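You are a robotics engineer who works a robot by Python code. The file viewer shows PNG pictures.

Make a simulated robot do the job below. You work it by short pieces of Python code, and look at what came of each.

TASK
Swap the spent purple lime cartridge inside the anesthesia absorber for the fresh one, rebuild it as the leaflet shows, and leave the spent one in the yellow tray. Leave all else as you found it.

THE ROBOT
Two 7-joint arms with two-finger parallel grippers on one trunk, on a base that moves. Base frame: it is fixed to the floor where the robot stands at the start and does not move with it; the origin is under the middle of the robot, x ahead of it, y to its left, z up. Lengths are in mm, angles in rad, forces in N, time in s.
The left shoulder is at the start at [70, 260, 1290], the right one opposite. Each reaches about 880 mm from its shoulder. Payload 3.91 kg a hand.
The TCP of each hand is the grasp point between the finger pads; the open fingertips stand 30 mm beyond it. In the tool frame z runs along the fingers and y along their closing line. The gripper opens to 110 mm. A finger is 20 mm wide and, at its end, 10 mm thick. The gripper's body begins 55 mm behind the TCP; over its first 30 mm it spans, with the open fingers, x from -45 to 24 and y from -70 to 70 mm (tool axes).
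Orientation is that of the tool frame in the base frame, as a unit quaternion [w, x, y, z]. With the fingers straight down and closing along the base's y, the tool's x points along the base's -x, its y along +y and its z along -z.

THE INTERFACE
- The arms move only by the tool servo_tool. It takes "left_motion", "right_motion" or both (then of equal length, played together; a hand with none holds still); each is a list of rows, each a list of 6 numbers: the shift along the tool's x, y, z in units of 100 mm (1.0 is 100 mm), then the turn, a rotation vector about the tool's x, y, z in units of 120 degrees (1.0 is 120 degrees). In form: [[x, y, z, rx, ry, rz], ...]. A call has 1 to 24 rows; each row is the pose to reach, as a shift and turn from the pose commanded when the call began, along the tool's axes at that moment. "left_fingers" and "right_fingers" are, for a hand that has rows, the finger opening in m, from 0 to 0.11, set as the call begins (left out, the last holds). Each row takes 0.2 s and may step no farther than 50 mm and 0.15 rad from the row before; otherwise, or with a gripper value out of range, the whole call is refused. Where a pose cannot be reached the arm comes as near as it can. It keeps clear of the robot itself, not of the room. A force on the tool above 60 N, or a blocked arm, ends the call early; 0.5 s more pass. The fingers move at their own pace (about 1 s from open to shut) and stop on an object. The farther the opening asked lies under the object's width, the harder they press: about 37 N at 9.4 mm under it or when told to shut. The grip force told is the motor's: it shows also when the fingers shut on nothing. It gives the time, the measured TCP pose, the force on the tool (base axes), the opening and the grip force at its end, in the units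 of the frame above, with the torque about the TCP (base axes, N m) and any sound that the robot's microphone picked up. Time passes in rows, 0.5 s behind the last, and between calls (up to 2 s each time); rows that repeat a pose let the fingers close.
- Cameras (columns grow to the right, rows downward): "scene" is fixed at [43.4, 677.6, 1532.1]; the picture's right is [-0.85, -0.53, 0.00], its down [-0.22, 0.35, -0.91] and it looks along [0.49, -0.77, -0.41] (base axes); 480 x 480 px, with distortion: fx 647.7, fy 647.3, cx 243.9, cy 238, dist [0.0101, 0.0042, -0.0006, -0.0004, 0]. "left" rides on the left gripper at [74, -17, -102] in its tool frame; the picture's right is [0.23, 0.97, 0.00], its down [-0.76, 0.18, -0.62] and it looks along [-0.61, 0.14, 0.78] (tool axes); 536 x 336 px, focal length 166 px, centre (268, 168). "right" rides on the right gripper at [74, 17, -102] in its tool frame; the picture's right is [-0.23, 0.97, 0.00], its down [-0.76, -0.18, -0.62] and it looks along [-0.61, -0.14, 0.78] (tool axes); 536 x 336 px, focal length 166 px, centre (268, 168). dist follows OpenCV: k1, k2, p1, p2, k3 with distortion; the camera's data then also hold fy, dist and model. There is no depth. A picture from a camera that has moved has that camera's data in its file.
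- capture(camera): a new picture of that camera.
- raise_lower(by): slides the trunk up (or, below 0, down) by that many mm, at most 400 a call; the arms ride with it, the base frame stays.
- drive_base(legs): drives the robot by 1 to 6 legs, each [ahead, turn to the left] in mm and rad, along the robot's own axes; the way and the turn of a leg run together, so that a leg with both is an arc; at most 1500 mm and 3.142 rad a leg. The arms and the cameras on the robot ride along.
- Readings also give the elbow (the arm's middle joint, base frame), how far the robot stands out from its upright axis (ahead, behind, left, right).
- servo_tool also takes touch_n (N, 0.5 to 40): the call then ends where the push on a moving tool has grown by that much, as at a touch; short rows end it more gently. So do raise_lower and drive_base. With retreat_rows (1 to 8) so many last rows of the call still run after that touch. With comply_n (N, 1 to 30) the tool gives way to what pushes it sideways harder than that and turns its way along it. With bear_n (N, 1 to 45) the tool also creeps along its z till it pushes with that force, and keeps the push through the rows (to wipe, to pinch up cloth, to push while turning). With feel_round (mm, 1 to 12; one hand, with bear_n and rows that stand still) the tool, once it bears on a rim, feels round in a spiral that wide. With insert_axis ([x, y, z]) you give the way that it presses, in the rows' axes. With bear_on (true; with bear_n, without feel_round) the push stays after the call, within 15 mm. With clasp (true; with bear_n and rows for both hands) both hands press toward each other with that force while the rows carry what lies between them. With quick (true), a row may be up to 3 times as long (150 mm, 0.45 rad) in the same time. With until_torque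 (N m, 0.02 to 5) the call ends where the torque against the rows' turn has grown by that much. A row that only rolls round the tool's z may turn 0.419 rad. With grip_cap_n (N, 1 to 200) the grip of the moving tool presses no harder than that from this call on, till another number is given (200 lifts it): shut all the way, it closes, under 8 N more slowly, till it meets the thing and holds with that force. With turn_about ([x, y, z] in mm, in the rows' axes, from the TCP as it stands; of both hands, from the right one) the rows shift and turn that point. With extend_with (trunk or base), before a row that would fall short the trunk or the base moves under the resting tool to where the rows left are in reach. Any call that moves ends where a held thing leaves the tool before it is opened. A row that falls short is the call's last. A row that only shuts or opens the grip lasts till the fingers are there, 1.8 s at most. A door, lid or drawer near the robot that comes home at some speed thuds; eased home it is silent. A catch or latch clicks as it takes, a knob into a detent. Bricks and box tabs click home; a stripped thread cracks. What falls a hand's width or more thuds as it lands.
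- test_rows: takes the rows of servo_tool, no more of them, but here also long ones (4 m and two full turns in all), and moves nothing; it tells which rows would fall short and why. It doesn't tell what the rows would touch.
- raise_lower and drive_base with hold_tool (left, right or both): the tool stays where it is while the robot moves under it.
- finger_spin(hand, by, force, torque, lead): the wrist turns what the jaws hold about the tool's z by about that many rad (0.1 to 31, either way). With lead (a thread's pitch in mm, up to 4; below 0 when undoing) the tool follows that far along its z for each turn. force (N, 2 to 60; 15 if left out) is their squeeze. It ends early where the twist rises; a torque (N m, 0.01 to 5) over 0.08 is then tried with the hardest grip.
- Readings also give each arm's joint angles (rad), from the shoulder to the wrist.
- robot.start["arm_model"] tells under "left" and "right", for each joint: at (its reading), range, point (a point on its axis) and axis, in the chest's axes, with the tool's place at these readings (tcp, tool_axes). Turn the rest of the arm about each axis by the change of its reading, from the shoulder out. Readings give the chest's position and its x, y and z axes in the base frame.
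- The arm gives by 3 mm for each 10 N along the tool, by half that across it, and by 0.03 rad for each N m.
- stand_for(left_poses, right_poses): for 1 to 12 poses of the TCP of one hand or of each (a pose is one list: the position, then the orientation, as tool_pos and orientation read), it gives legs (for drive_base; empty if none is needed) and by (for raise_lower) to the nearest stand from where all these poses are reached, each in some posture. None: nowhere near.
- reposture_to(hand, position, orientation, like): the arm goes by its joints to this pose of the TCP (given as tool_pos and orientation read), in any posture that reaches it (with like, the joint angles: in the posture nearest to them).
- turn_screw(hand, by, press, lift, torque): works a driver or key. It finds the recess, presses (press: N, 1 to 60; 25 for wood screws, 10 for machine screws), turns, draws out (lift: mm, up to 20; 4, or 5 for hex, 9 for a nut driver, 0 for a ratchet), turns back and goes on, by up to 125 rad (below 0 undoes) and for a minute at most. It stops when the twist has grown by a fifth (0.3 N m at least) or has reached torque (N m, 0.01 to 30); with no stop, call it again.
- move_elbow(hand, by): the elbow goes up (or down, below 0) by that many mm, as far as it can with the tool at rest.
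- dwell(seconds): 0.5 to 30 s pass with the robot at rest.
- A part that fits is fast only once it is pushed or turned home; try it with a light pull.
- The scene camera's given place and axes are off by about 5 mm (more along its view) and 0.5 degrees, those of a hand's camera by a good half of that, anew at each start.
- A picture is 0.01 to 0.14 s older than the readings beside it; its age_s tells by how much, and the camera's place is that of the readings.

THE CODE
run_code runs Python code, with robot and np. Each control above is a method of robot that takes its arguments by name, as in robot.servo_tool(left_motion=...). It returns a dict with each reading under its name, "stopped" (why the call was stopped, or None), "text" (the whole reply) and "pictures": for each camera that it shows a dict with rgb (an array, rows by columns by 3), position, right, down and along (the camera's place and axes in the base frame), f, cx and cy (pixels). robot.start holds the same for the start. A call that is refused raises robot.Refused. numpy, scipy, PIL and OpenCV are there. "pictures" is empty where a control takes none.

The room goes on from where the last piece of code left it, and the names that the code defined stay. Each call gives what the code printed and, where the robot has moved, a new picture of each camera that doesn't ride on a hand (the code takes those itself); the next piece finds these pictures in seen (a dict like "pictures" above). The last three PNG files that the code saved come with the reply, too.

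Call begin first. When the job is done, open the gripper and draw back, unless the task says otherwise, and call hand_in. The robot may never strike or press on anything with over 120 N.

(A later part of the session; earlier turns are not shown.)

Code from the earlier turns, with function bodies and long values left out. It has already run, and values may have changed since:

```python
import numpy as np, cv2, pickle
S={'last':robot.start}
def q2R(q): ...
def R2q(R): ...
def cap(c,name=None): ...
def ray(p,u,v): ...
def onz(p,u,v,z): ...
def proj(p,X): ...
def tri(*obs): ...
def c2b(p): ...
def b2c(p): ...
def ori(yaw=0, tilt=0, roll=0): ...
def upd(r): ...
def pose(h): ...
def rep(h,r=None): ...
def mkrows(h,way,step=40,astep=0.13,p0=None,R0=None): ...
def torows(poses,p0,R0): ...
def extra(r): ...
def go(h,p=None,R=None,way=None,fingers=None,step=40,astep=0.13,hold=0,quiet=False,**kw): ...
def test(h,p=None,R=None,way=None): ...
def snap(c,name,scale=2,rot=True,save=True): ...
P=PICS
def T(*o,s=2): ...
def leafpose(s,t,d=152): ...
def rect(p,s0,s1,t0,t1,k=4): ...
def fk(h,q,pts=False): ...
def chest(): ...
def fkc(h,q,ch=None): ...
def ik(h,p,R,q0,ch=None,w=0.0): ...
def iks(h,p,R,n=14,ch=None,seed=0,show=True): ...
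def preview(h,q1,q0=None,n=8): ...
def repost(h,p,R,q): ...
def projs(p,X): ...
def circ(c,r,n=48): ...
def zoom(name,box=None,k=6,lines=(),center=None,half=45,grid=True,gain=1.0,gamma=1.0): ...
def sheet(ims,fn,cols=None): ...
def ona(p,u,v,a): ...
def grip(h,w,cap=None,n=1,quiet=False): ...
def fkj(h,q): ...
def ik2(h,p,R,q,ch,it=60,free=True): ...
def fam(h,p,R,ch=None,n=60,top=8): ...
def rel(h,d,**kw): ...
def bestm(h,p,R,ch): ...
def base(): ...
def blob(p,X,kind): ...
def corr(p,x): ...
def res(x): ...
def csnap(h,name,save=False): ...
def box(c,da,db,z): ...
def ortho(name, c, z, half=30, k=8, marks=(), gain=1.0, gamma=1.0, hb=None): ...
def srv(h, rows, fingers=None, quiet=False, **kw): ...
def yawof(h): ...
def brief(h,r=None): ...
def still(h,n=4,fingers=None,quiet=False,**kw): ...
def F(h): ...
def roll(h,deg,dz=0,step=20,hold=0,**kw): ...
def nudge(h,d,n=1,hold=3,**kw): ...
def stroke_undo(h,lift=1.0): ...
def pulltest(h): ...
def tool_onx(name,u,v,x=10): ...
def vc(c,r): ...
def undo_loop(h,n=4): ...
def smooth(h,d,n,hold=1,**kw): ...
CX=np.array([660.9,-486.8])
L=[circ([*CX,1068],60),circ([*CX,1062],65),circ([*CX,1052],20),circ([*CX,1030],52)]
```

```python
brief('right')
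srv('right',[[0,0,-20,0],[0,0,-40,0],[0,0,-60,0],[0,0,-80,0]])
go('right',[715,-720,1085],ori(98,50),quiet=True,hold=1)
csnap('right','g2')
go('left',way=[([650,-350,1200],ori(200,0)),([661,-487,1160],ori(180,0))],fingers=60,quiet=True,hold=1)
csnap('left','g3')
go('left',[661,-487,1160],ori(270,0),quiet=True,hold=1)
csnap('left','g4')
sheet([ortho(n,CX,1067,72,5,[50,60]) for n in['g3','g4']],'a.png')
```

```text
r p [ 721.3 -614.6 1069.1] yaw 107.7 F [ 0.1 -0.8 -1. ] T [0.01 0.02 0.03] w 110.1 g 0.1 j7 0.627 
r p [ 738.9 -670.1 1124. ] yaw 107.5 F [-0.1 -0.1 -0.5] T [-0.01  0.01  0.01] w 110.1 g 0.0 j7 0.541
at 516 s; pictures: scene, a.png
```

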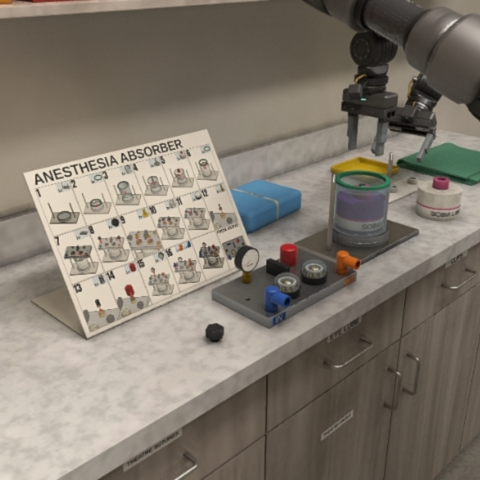

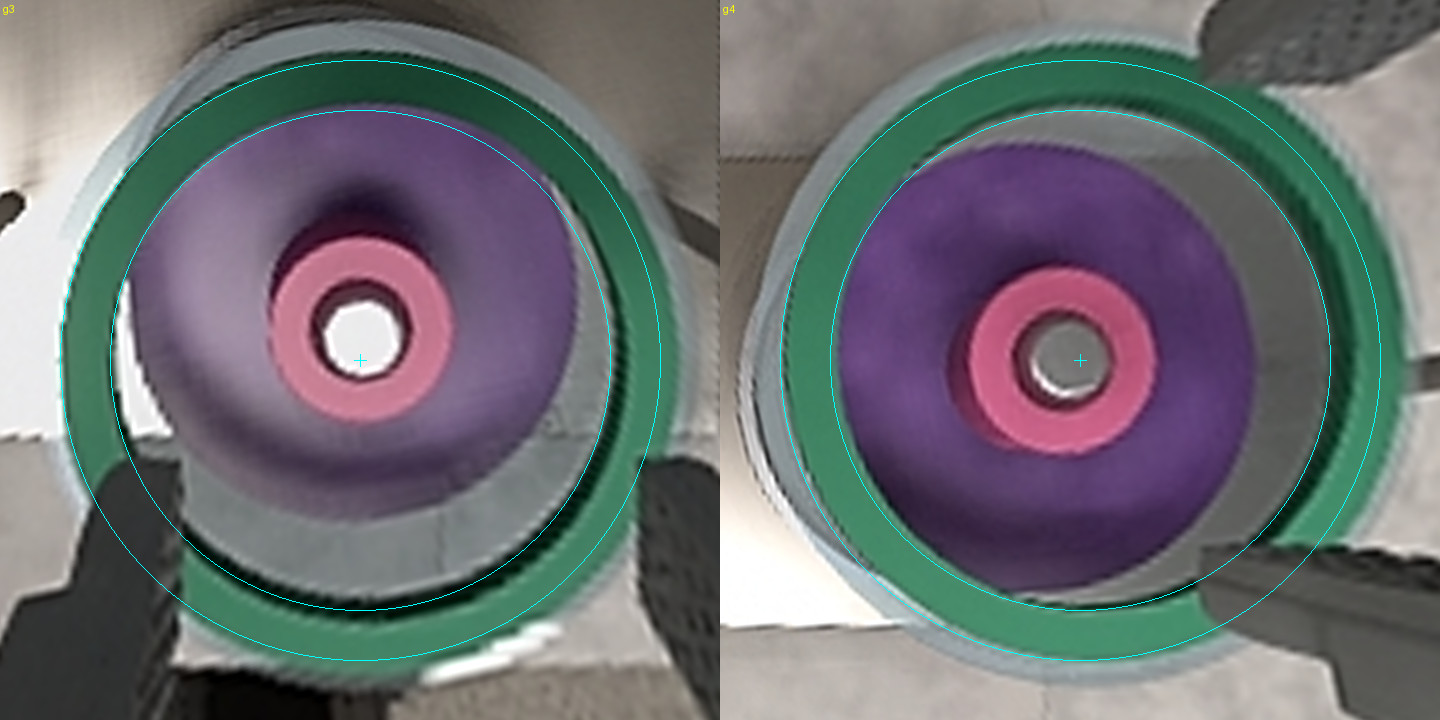

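```python
GX=np.array([661.3,-487.4])
go('left',[*GX,1130],ori(180,0),fingers=62,quiet=True,hold=1)
go('left',[*GX,1087],ori(180,0),step=8,touch_n=3)
csnap('left','g5');csnap('right','g6')
for w in [70,75,79,83]:
    r=still('left',5,w)
    if w-r['left_gripper_width']>2.5:break
csnap('left','g7',True);csnap('right','g8')
sheet([zoom(n,(190,130,310,230),k=6) for n in['g6','g8']],'a.png')
```

```text
["left joints allow a turn about the tool's z of: [3.316, -2.967]"]
left t 521.4 p [ 662.7 -486.9 1085.2] z [-0.     0.004 -1.   ] y [-0.    -1.    -0.004] F [-0.   0.2 -0.7] T [-0.01 -0.02 -0.01] w 61.6 g 0.1 | stop: None
   err 2.3 mm 0.004 rad q [ 1.9  -0.13 -2.15  1.6  -0.94  0.31  0.18]
l p [ 662.3 -486.4 1085.1] yaw 180.4 F [ 0.4 -0.6  0.2] T [ 0.02  0.02 -0.02] w 69.9 g 0.2 j7 0.187 
l p [ 662.4 -486.6 1084.9] yaw 180.4 F [-0.5 -0.7  0.1] T [-0.01 -0.02  0.02] w 75.0 g 0.0 j7 0.187 
l p [ 662.7 -486.9 1085.7] yaw 180.4 F [-0.1  0.4 -0.5] T [0.02 0.   0.01] w 79.1 g 0.1 j7 0.187 
l p [ 662.3 -486.6 1085.6] yaw 180.4 F [-0.   1.  -0.1] T [-0.01  0.01  0.03] w 80.9 g 0.0 j7 0.187
at 527 s; pictures: scene, g7.png, a.png
```

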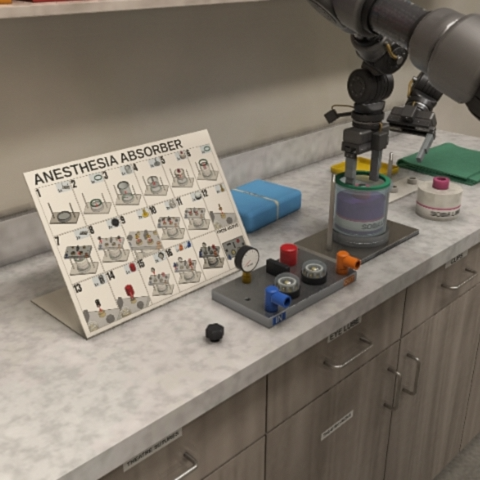

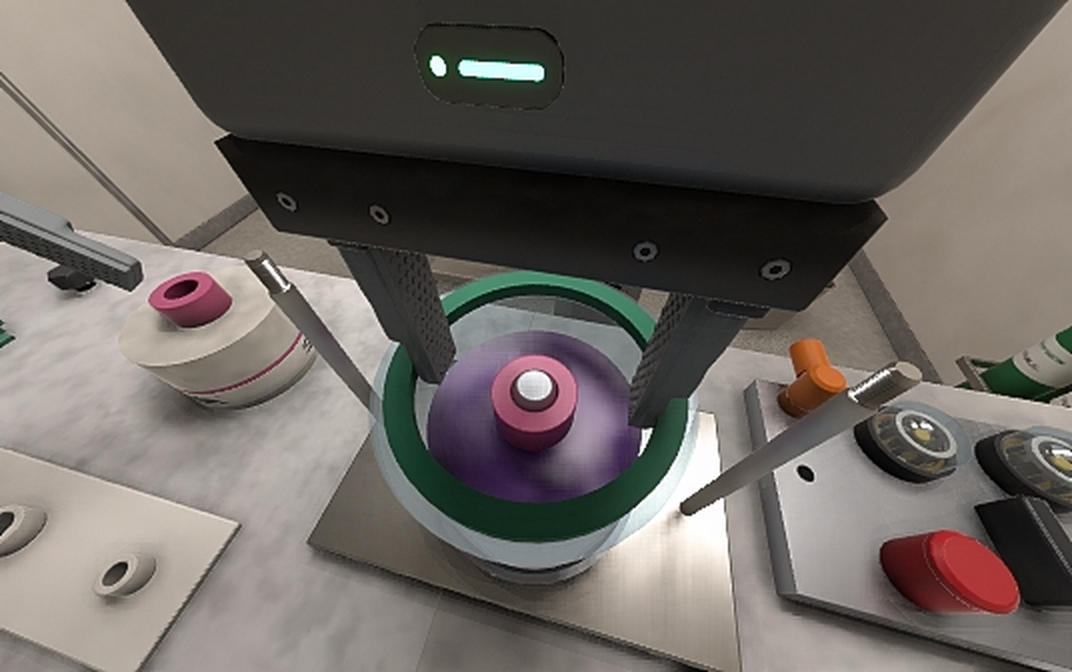

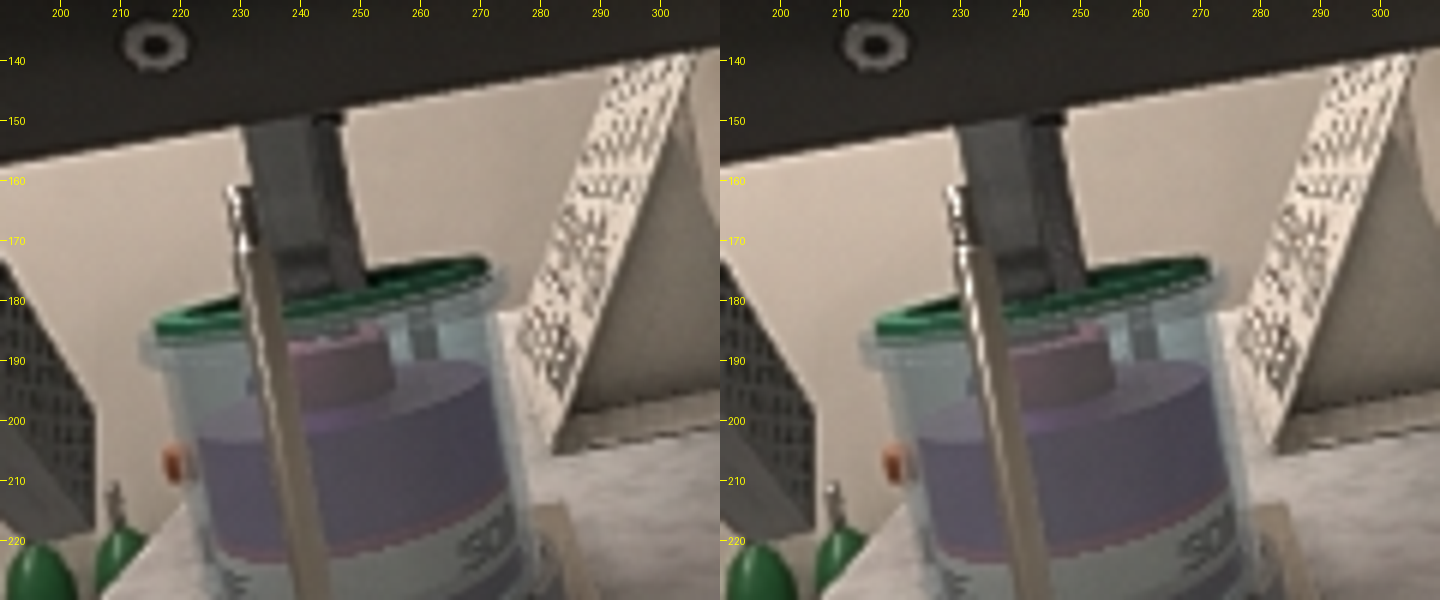

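```python
still('left',5,86)
csnap('left','gask_home');GH=pose('left')
nudge('left',[0,0,4],n=4)
nudge('left',[0,0,6],n=4)
csnap('left','g9',True);csnap('right','g10')
sheet([zoom(n,(190,130,310,230),k=6) for n in['g8','g10']],'a.png')
```

```text
l p [ 662.5 -486.8 1085.6] yaw 180.4 F [-0.7  0.2  0.1] T [-0.01  0.01 -0.01] w 81.6 g 0.0 j7 0.185 
l p [ 661.1 -486.5 1090.5] yaw 180.4 F [ 0.4 -0.6  0.1] T [-0.01 -0.02  0.  ] w 81.6 g 0.0 j7 0.187 
l p [ 662.3 -487.  1095. ] yaw 180.4 F [0.5 0.2 0.2] T [ 0.03 -0.01 -0.01] w 81.6 g 0.1 j7 0.187
at 536 s; pictures: scene, g9.png, a.png
```

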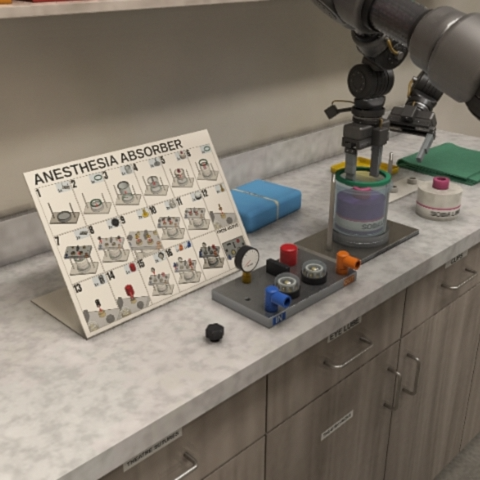

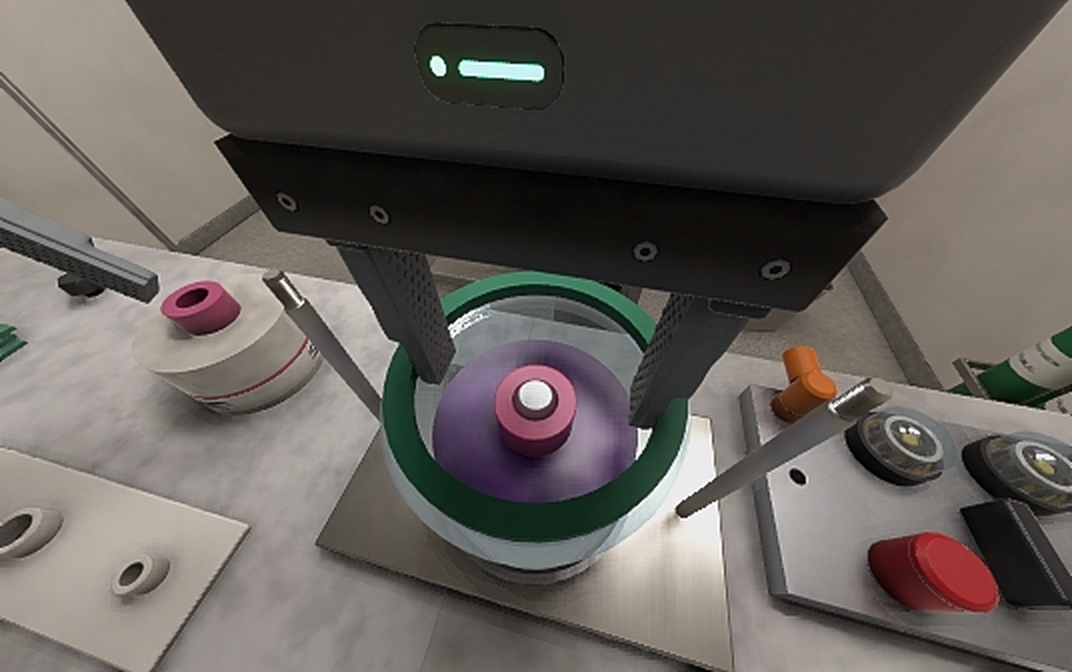

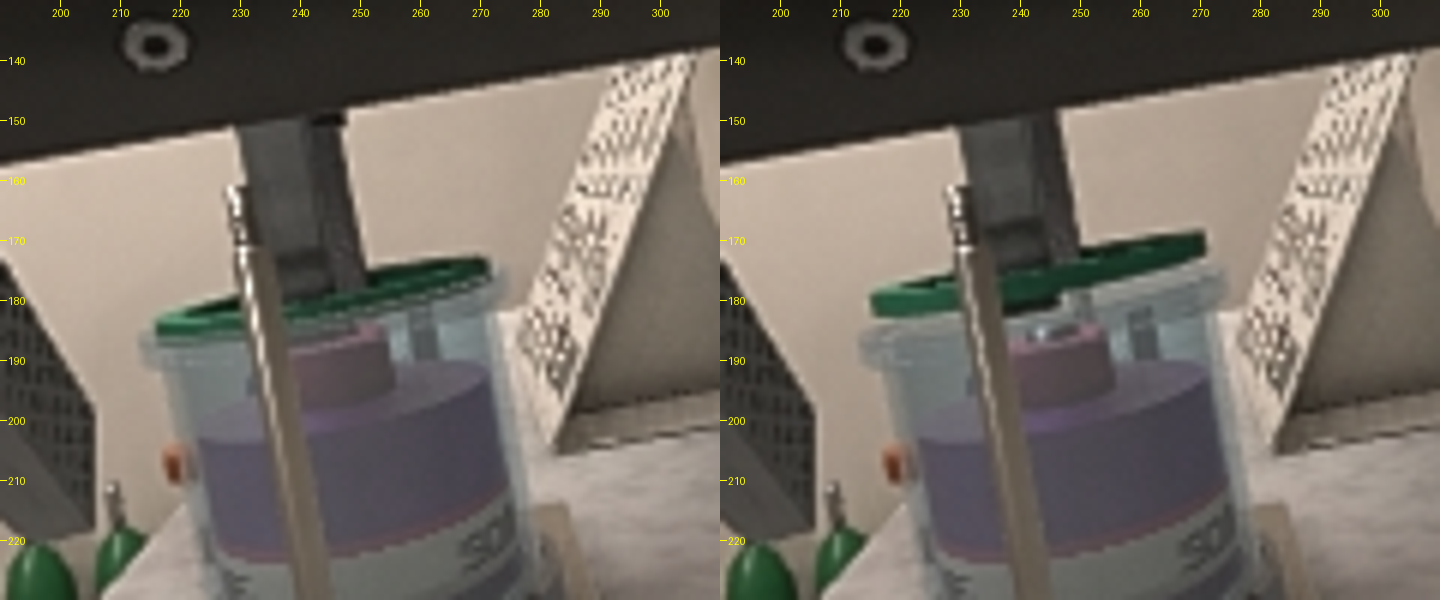

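```python
smooth('left',[0,0,75],8)
smooth('left',[-30,330,0],14)
csnap('left','g11')
RT=ori(0,25,180)
q=S['last']['right_joint angles']
for p in [[661,-487,1160],[652,-487,1062],[652,-487,1230],[720,-850,1180],[850,-917,1100],[936,-917,1060],[936,-917,1030]]:
    q,e,m,el=ik2('right',p,RT,q,chest());print(p,q.round(2),round(e,4),round(m,2),el.round(0))
zoom('g11',(170,120,370,290),k=4).save('a.png')
```

```text
l p [ 660.2 -485.8 1170.3] yaw 180.4 F [ 1.  -0.8  0.4] T [-0.02  0.01 -0.06] w 81.6 g 0.1 j7 0.19 
l p [ 631.4 -155.9 1169.7] yaw 180.3 F [ 0.   0.8 -0.5] T [ 0.05  0.02 -0.02] w 81.6 g 0.1 j7 -0.267 
[661, -487, 1160] [ 1.99 -0.03 -1.94  1.99 -1.23 -0.17  0.41] 0.0 0.24 [ 588. -690. 1511.]
[652, -487, 1062] [ 1.79 -0.09 -2.08  1.94 -1.18 -0.37  0.42] 0.0 0.29 [ 608. -669. 1435.]
[652, -487, 1230] [ 2.13  0.01 -1.84  2.02 -1.28 -0.01  0.41] 0.0001 0.19 [ 565. -703. 1559.]
[720, -850, 1180] [ 2.03  0.96 -2.03  1.98 -1.15 -0.16 -0.6 ] 0.0 0.32 [  454. -1022.  1459.]
[850, -917, 1100] [ 1.75  0.79 -2.06  1.28 -0.88  0.01 -1.05] 0.0 0.51 [ 519. -977. 1404.]
[936, -917, 1060] [ 1.56  0.44 -2.14  0.54 -0.78  0.36 -1.21] 0.0002 0.43 [ 589. -867. 1346.]
[936, -917, 1030] [ 1.49  0.41 -2.16  0.46 -0.73  0.39 -1.21] 0.0001 0.41 [ 592. -855. 1322.]
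at 541 s; pictures: scene, a.png
```

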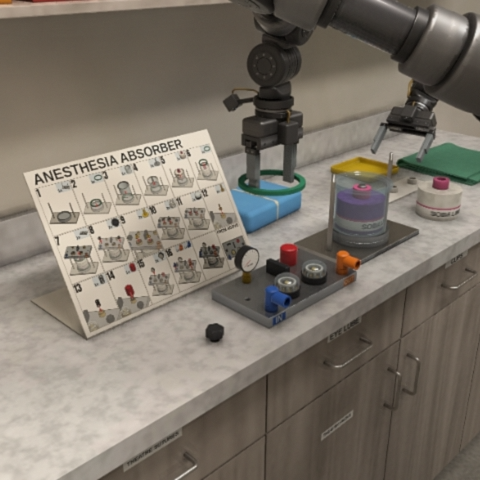

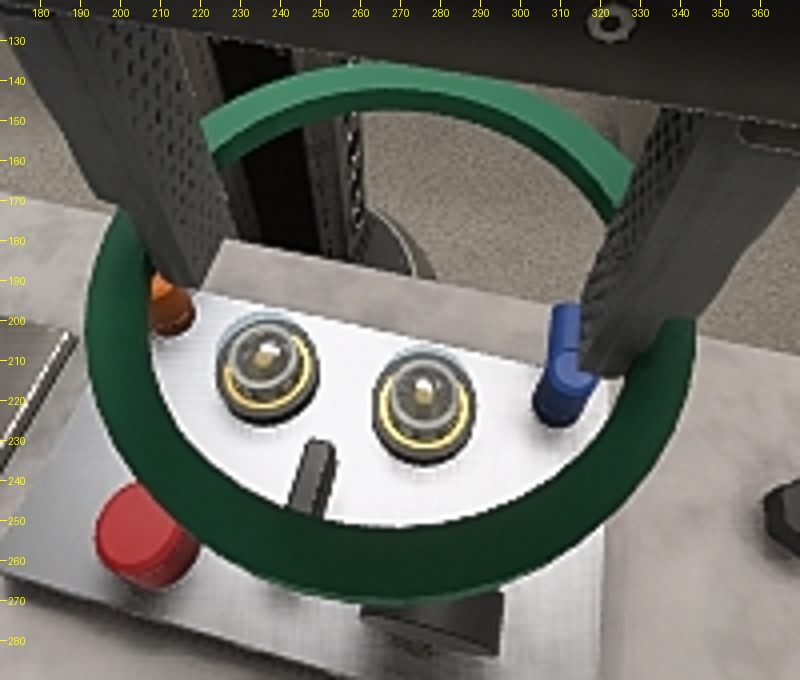

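```python
RT=ori(0,29,180)
srv('right',[[0,0,-25,0],[0,0,-50,0]],quiet=True)
go('right',way=[([700,-700,1190],ori(120,15)),([660,-600,1200],ori(170,-10)),([652,-486.5,1160],RT)],fingers=54,hold=1)
go('right',[652,-486.5,1100],RT,step=15,hold=2)
csnap('right','s0',True)
L=[circ([*CX,1050],20),circ([*CX,1028],20),circ([*CX,1064],65)]
zoom('s0',center=[*CX,1045],half=70,k=6,lines=L).save('a.png')
```

```text
["right joints allow a turn about the tool's z of: [2.443, -3.491]"]
right t 546.5 p [ 654.3 -485.6 1160. ] z [ 0.485  0.001 -0.875] y [-0.003 -1.    -0.003] F [-0.2  0.3  0.2] T [0.   0.   0.01] w 54.0 g 0.1 | stop: None
   err 2.5 mm 0.004 rad q [ 2.02 -0.07 -1.98  2.05 -1.23 -0.24  0.52]
   ["right joints allow a turn about the tool's z of: [2.443, -3.491]"]
right t 548.1 p [ 650.3 -487.1 1100.4] z [ 0.485 -0.001 -0.874] y [-0.003 -1.    -0.001] F [ 1.2 -0.   0.1] T [-0.02 -0.   -0.02] w 54.0 g 0.1 | stop: None
   err 1.8 mm 0.004 rad q [ 1.9  -0.12 -2.08  2.02 -1.2  -0.37  0.53]
at 548 s; pictures: scene, s0.png, a.png
```

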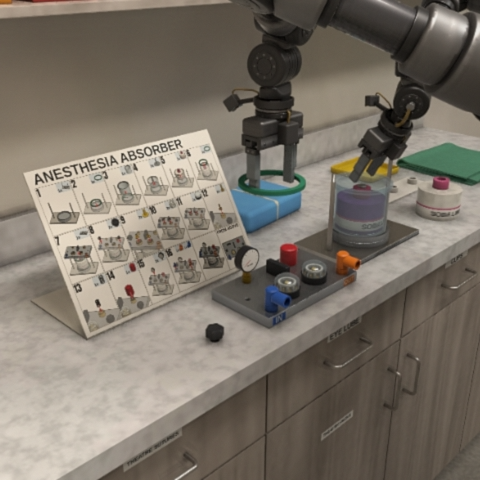

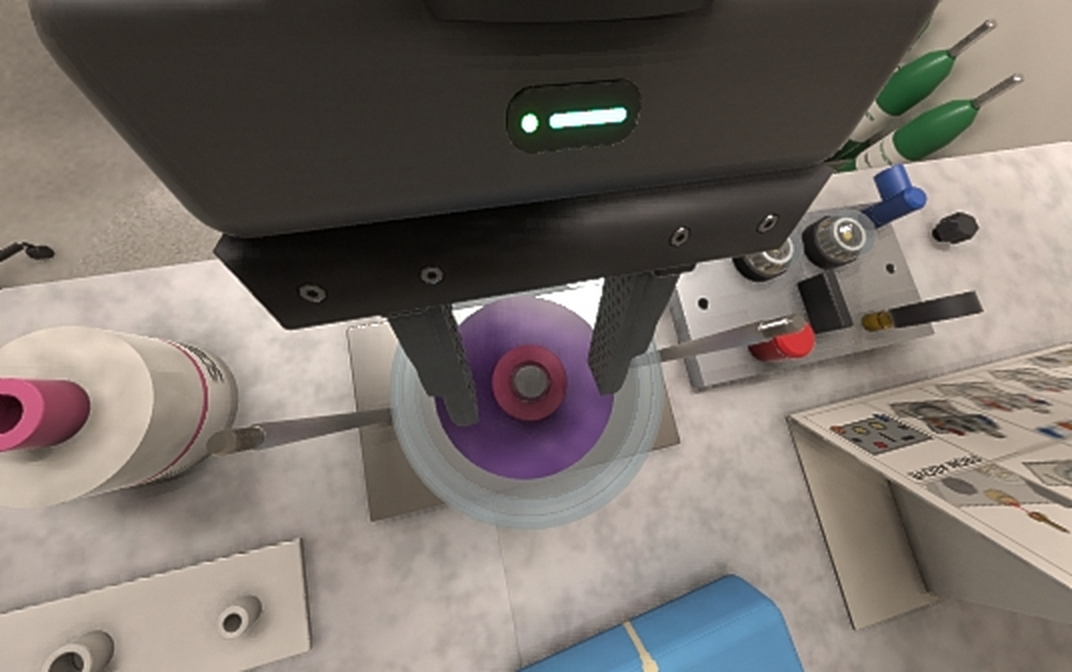

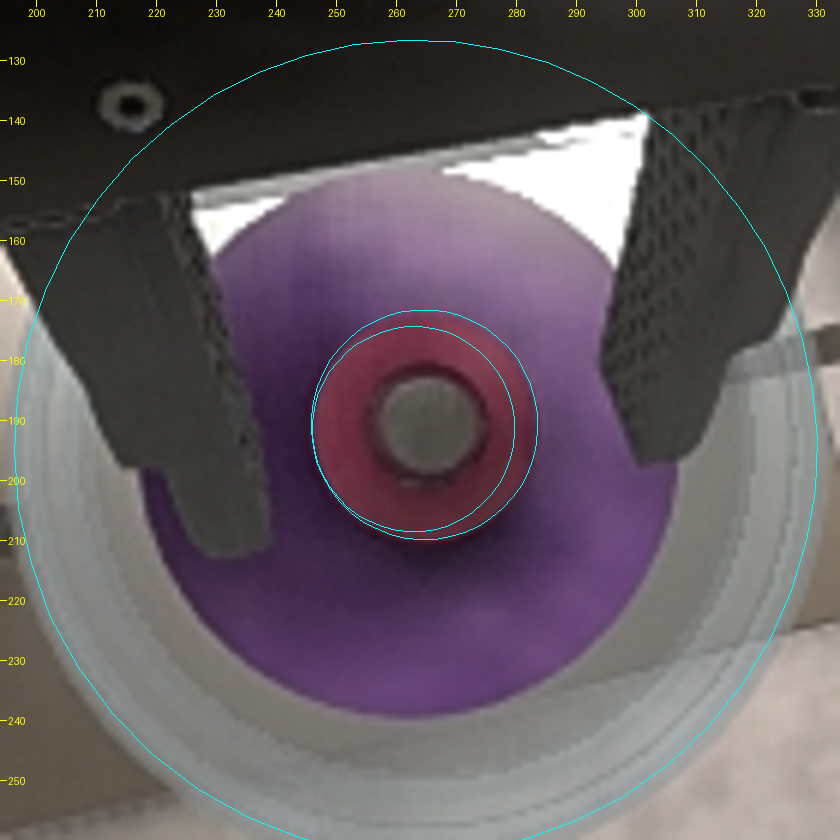

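```python
nudge('right',[1,0.3,-25],n=3,hold=1)
nudge('right',[0,0,-25],n=10,hold=0,touch_n=3)
nudge('right',[0,0,2])
still('right',4,0,grip_cap_n=12,quiet=True);still('right',4)
f=F('right');nudge('right',[0,float(np.clip(f[1]*0.15,-1,1)),0])
still('right',4,0,grip_cap_n=200)
csnap('right','s1');SH=pose('right')
for i in range(3):nudge('right',[0,0,3],n=2)
csnap('right','s2')
sheet([zoom(n,(190,120,340,270),k=5) for n in['s1','s2']],'a.png')
```

```text
r p [ 652.7 -484.7 1075.8] yaw 179.7 F [-0.2  0.5  0.7] T [-0.02 -0.01 -0.02] w 54.0 g 0.1 j7 0.513 
r p [ 654.1 -485.9 1059.5] yaw 179.8 F [ 0.3 -0.8 -0.2] T [ 0.01 -0.01 -0.01] w 54.0 g 0.0 j7 0.504 ["stopped in row 8 (right hand): the force on the tool changed by as much as was asked; the commanded pose now lies on the row's line, as far along as the tool got"]
r p [ 653.3 -485.6 1060.9] yaw 179.9 F [ 0.1 -0.1  0.3] T [-0.01 -0.01  0.02] w 54.0 g 0.1 j7 0.506 
r p [ 652.7 -487.6 1061.1] yaw 179.8 F [-0.4  0.2  0.2] T [-0.01  0.05  0.02] w 38.5 g 11.2 j7 0.504 
r p [ 652.1 -487.3 1061.4] yaw 179.8 F [-0.3  0.5 -0.3] T [-0.02  0.06 -0.02] w 38.5 g 11.4 j7 0.508 
r p [ 652.5 -487.2 1061.6] yaw 180.0 F [ 0.4 -0.7 -0.7] T [0.02 0.03 0.02] w 38.2 g 36.4 j7 0.506 
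r p [ 652.3 -487.  1065.1] yaw 180.0 F [-0.4 -0.3 -6.1] T [-0.02  0.07 -0.01] w 38.2 g 36.0 j7 0.508 
r p [ 651.3 -487.1 1068.1] yaw 180.0 F [ 0.2  0.6 -5.4] T [-0.    0.05  0.01] w 38.2 g 36.0 j7 0.508 
r p [ 651.6 -487.4 1070.7] yaw 180.0 F [-0.9 -1.  -5.2] T [ 0.    0.04 -0.02] w 38.2 g 36.3 j7 0.51
at 562 s; pictures: scene, a.png
```

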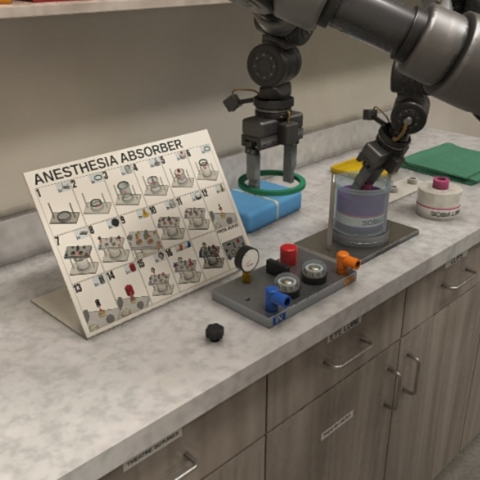

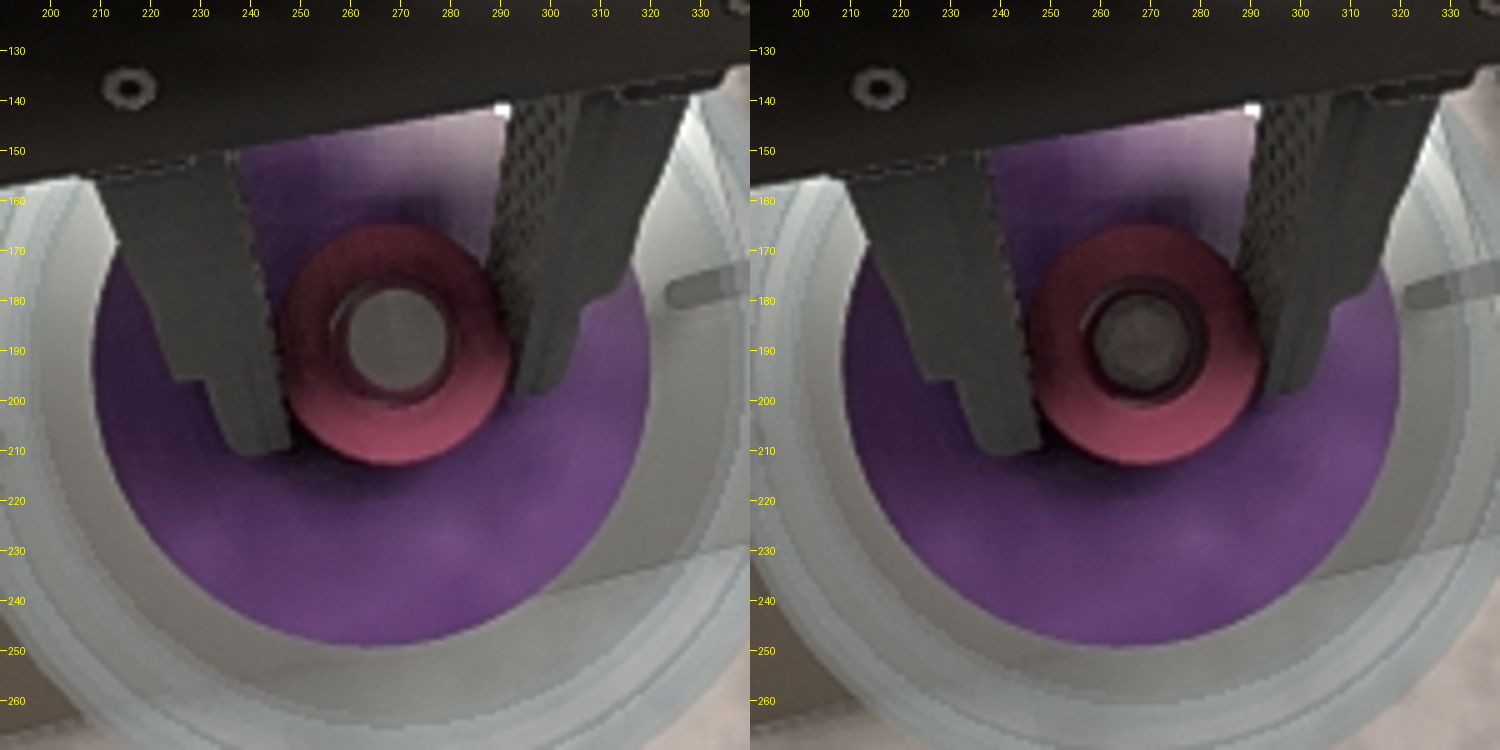

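```python
SLOG=[]
for i in range(8):
    f=F('right');d=[float(np.clip(f[k]*0.12,-.5,.5)) if abs(f[k])>1.3 else 0 for k in(0,1)]
    nudge('right',d+[15],n=5,hold=3)
    SLOG.append((pose('right'),F('right')));csnap('right','so%d'%i)
    if F('right')[2]<-9 or np.abs(F('right')[:2]).max()>6:break
sheet([zoom('so%d'%j,(225,145,315,235),k=4,gamma=0.7) for j in range(i+1)],'a.png',4)
p=snap('scene','sc',save=False);zoom('sc',(290,110,440,270),k=5).save('b.png')
```

```text
r p [ 652.9 -486.6 1085.8] yaw 180.0 F [-0.5  0.4 -5.7] T [-0.01  0.03  0.01] w 38.2 g 36.2 j7 0.517 
r p [ 651.2 -486.1 1101. ] yaw 180.0 F [-0.4  0.2 -5.1] T [-0.04  0.06 -0.02] w 38.2 g 36.8 j7 0.522 
r p [ 652.2 -488.3 1116. ] yaw 180.0 F [-0.9  0.6 -5.5] T [ 0.01  0.05 -0.01] w 38.2 g 35.9 j7 0.522 
r p [ 651.6 -487.7 1131.8] yaw 180.0 F [-0.1  0.2 -4.4] T [-0.02  0.07 -0.01] w 38.2 g 36.0 j7 0.525 
r p [ 652.2 -486.9 1146.7] yaw 179.9 F [-0.7 -0.8 -6.4] T [0.   0.07 0.02] w 38.2 g 36.1 j7 0.524 
r p [ 651.4 -487.8 1160.1] yaw 180.0 F [ 0.7 -0.  -6.1] T [-0.03  0.01  0.01] w 38.2 g 36.9 j7 0.522 
r p [ 652.  -486.5 1175.5] yaw 180.0 F [ 0.3  0.8 -5.8] T [-0.    0.05  0.02] w 38.2 g 36.6 j7 0.525 
r p [ 650.4 -488.8 1191.1] yaw 180.0 F [-0.1 -0.1 -5.6] T [ 0.    0.04 -0.03] w 38.2 g 36.7 j7 0.515
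at 576 s; pictures: scene, a.png, b.png
```

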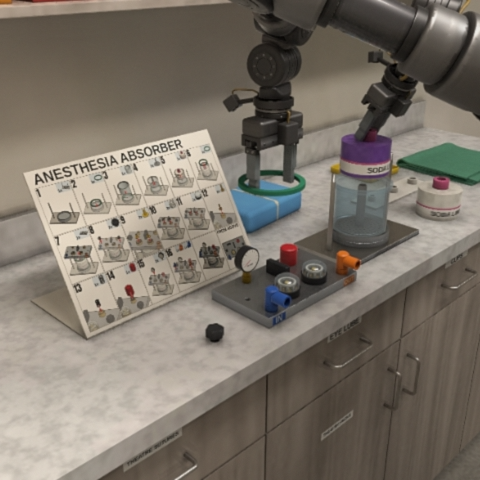

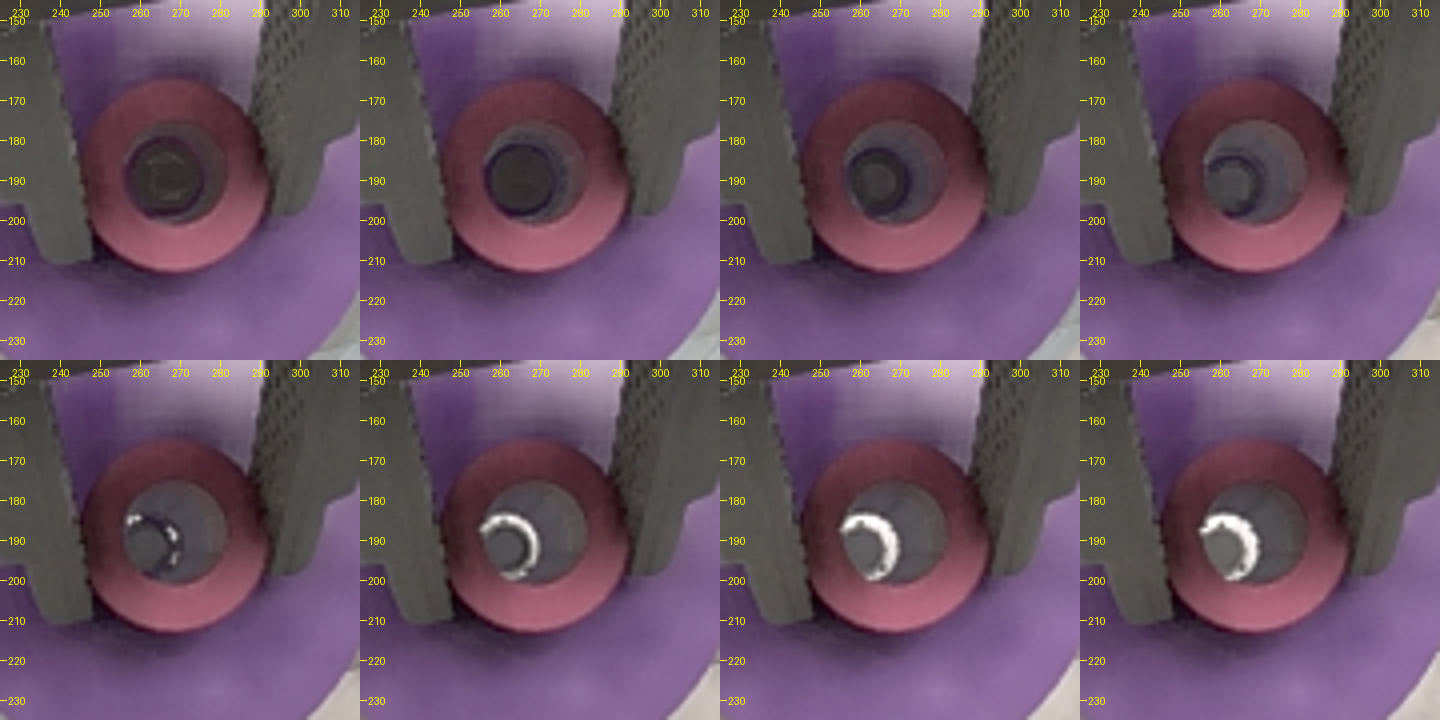

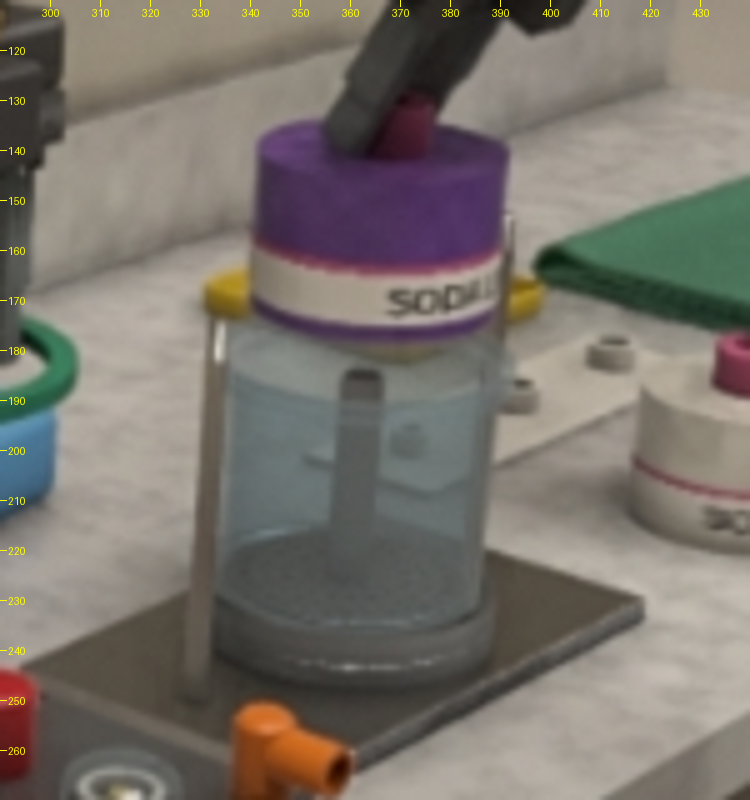

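```python
nudge('right',[0,0,40],n=3,hold=0)
go('right',way=[([680,-700,1230],RT),([760,-880,1160],RT),([860,-915,1100],RT)],step=28,hold=1)
csnap('right','t0',True)
sheet([ortho('t0',[943,-915],935,130,3,[53]),ortho('m1',[943,-915],935,130,3,[53])],'a.png')
```

```text
r p [ 651.9 -487.7 1231.3] yaw 180.0 F [-0.6 -0.4 -5.2] T [-0.02  0.02 -0.02] w 38.2 g 37.2 j7 0.483 
   ["right joints allow a turn about the tool's z of: [4.189, -2.094]"]
   ["right joints allow a turn about the tool's z of: [4.363, -2.094]"]
right t 582.9 p [ 858.8 -912.9 1099.3] z [ 0.485  0.002 -0.875] y [ 0.001 -1.    -0.002] F [-0.1 -0.1 -5.8] T [-0.06  0.05  0.  ] w 38.2 g 36.5 | stop: None
   err 2.5 mm 0.002 rad q [ 1.8   0.78 -2.17  1.33 -0.75 -0.01 -0.98]
at 583 s; pictures: scene, t0.png, a.png
```

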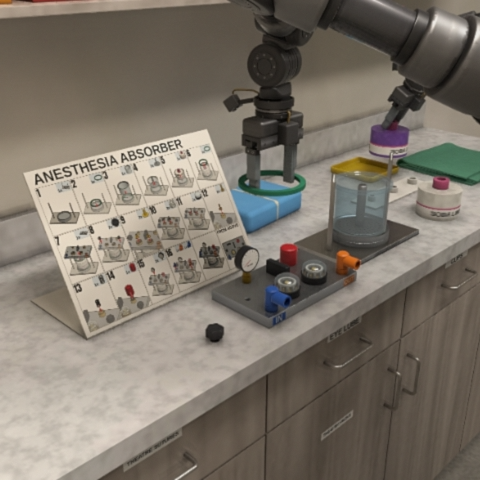

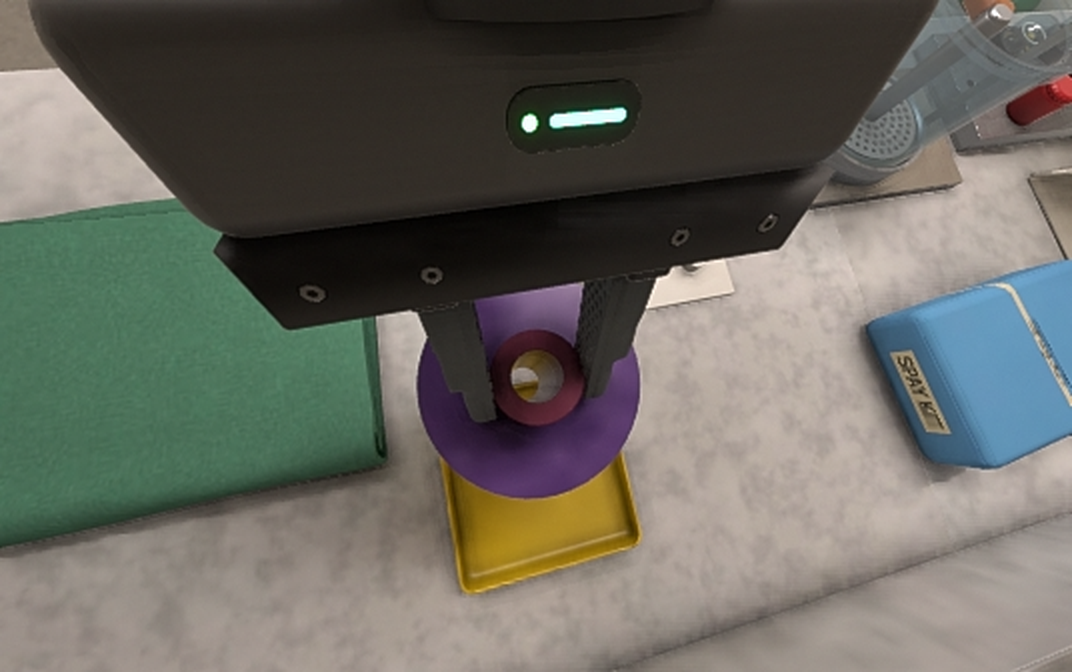

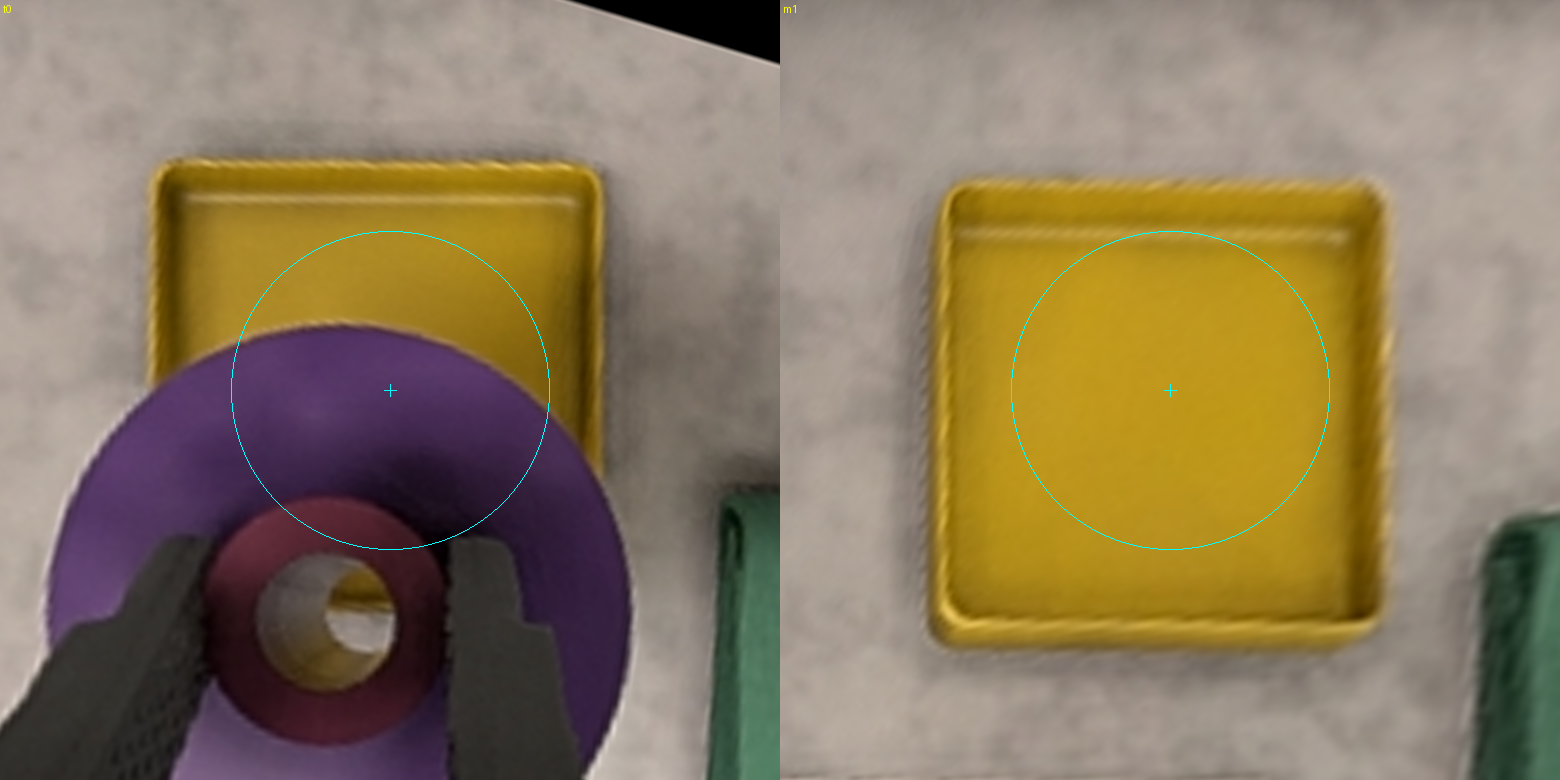

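```python
go('right',way=[([933,-911,1075],RT),([933,-911,1048],RT)],step=15,hold=2)
csnap('right','t1',True)
nudge('right',[0,0,-30],n=12,hold=0,touch_n=4)
```

```text
["right joints allow a turn about the tool's z of: [6.283, -2.094]"]
right t 585.5 p [ 934.  -913.8 1049.5] z [ 0.487  0.002 -0.874] y [-0.001 -1.    -0.003] F [ 0.3 -1.4 -5.7] T [0.01 0.03 0.  ] w 38.2 g 36.6 | stop: None
   err 3.3 mm 0.003 rad q [ 1.59  0.53 -2.18  0.78 -0.65  0.22 -1.09]
r p [ 934.5 -913.8 1025.5] yaw 180.0 F [ 0.5  0.3 -4.1] T [-0.06  0.1  -0.01] w 38.2 g 36.7 j7 -1.094 ["stopped in row 11 (right hand): the force on the tool changed by as much as was asked; the commanded pose now lies on the row's line, as far along as the tool got"]
at 588 s; pictures: scene, t1.png
```

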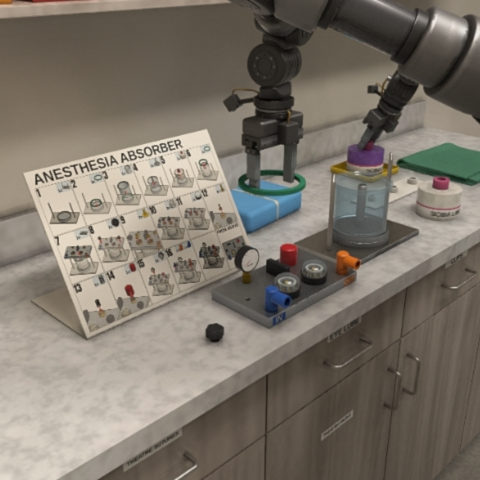

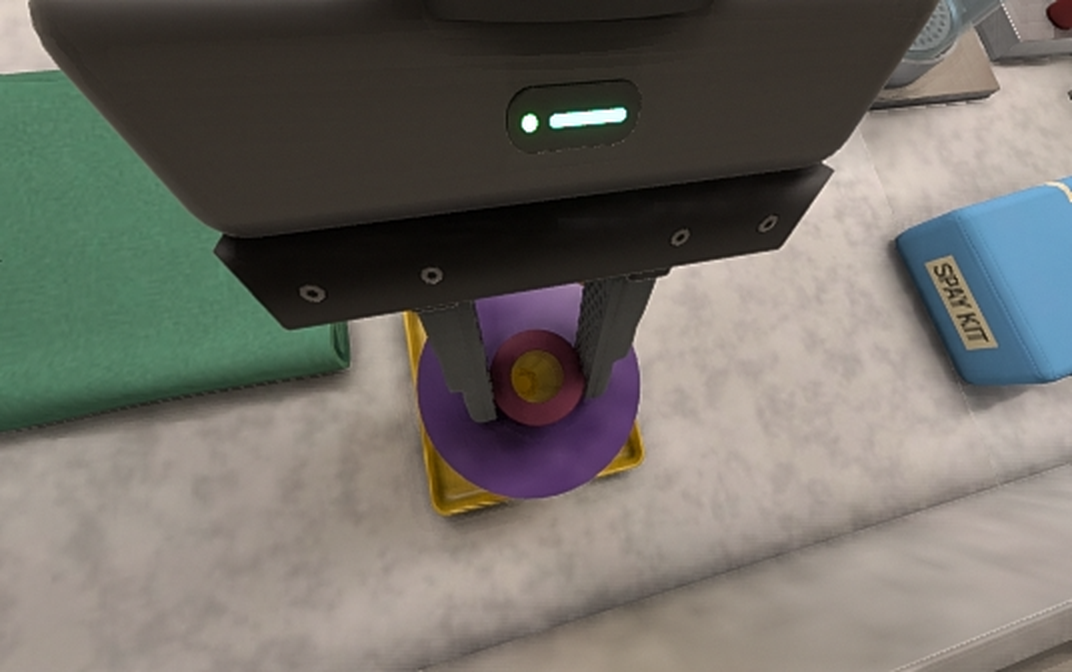

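```python
nudge('right',[0,0,-1.5])
still('right',3,60)
nudge('right',[-10,0,45],n=4,hold=0)
go('right',[850,-905,1110],RT,step=25,hold=1,quiet=True)
csnap('right','t2',True)
q0=S['last']['right_joint angles']
for tl_ in [29,20,10,0]:
    q=q0
    for p in [[720,-830,1120],[612,-770,1100],[612,-770,1022],[612,-770,1230],[652,-487,1230]]:
        q,e,m,el=ik2('right',p,ori(0,tl_,180),q,chest());print(tl_,p,q.round(2),round(e,4),round(m,2),el.round(0))
```

```text
r p [ 934.7 -913.7 1027.3] yaw 180.1 F [ 1.   0.7 -1.9] T [-0.01  0.1   0.  ] w 38.2 g 37.0 j7 -1.096 
r p [ 934.9 -913.9 1026.9] yaw 179.9 F [-0.2  0.1  0.7] T [-0.01 -0.03 -0.02] w 59.6 g 0.1 j7 -1.096 
r p [ 924.2 -913.6 1070. ] yaw 179.9 F [-0.9 -0.6  0.7] T [-0.01 -0.   -0.02] w 59.6 g 0.1 j7 -1.084 
29 [720, -830, 1120] [ 1.91  0.94 -2.1   2.04 -0.99 -0.37 -0.57] 0.0002 0.47 [  472. -1018.  1430.]
29 [612, -770, 1100] [ 1.89  0.81 -2.16  2.47 -1.16 -0.64 -0.02] 0.0001 0.05 [ 507. -985. 1436.]
29 [612, -770, 1022] [ 1.63  0.83 -2.16  2.33 -1.01 -0.83 -0.24] 0.0 0.18 [ 510. -991. 1364.]
29 [612, -770, 1230] [ 2.28  0.84 -2.05  2.51 -1.26 -0.18  0.05] 0.0345 0.0 [ 452. -991. 1532.]
29 [652, -487, 1230] [ 2.2  -0.03 -1.92  2.07 -1.2  -0.06  0.48] 0.0001 0.27 [ 551. -689. 1578.]
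20 [720, -830, 1120] [ 1.92  0.88 -2.09  1.93 -1.08 -0.18 -0.57] 0.0001 0.39 [  487. -1003.  1439.]
20 [612, -770, 1100] [ 1.9   0.82 -2.1   2.38 -1.18 -0.4  -0.1 ] 0.0001 0.13 [ 504. -987. 1439.]
20 [612, -770, 1022] [ 1.68  0.81 -2.14  2.27 -1.05 -0.59 -0.24] 0.0 0.24 [ 516. -985. 1377.]
20 [612, -770, 1230] [ 2.24  0.85 -1.98  2.42 -1.3   0.02 -0.05] 0.0 0.09 [ 458. -992. 1524.]
20 [652, -487, 1230] [ 2.15  0.02 -1.86  1.97 -1.22  0.1   0.35] 0.0 0.25 [ 563. -708. 1563.]
10 [720, -830, 1120] [ 1.91  0.81 -2.07  1.79 -1.17  0.03 -0.62] 0.0001 0.29 [ 507. -983. 1444.]
10 [612, -770, 1100] [ 1.89  0.81 -2.05  2.27 -1.21 -0.16 -0.18] 0.0 0.24 [ 508. -983. 1438.]
10 [612, -770, 1022] [ 1.69  0.79 -2.1   2.17 -1.11 -0.34 -0.27] 0.0 0.34 [ 522. -978. 1383.]
10 [612, -770, 1230] [ 2.19  0.82 -1.93  2.29 -1.35  0.21 -0.15] 0.0 0.11 [ 469. -985. 1518.]
10 [652, -487, 1230] [ 2.1   0.05 -1.82  1.84 -1.25  0.27  0.21] 0.0 0.22 [ 572. -717. 1548.]
0 [720, -830, 1120] [ 1.9   0.72 -2.09  1.63 -1.26  0.23 -0.7 ] 0.0001 0.2 [ 528. -957. 1447.]
0 [612, -770, 1100] [ 1.87  0.78 -2.01  2.14 -1.26  0.05 -0.26] 0.0 0.2 [ 517. -974. 1436.]
0 [612, -770, 1022] [ 1.69  0.75 -2.07  2.05 -1.16 -0.11 -0.33] 0.0 0.31 [ 531. -967. 1384.]
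0 [612, -770, 1230] [ 2.14  0.78 -1.91  2.15 -1.42  0.38 -0.26] 0.0002 0.05 [ 485. -974. 1513.]
0 [652, -487, 1230] [ 2.05  0.05 -1.81  1.7  -1.3   0.45  0.07] 0.0 0.17 [ 580. -716. 1533.]
at 594 s; pictures: scene, t2.png
```

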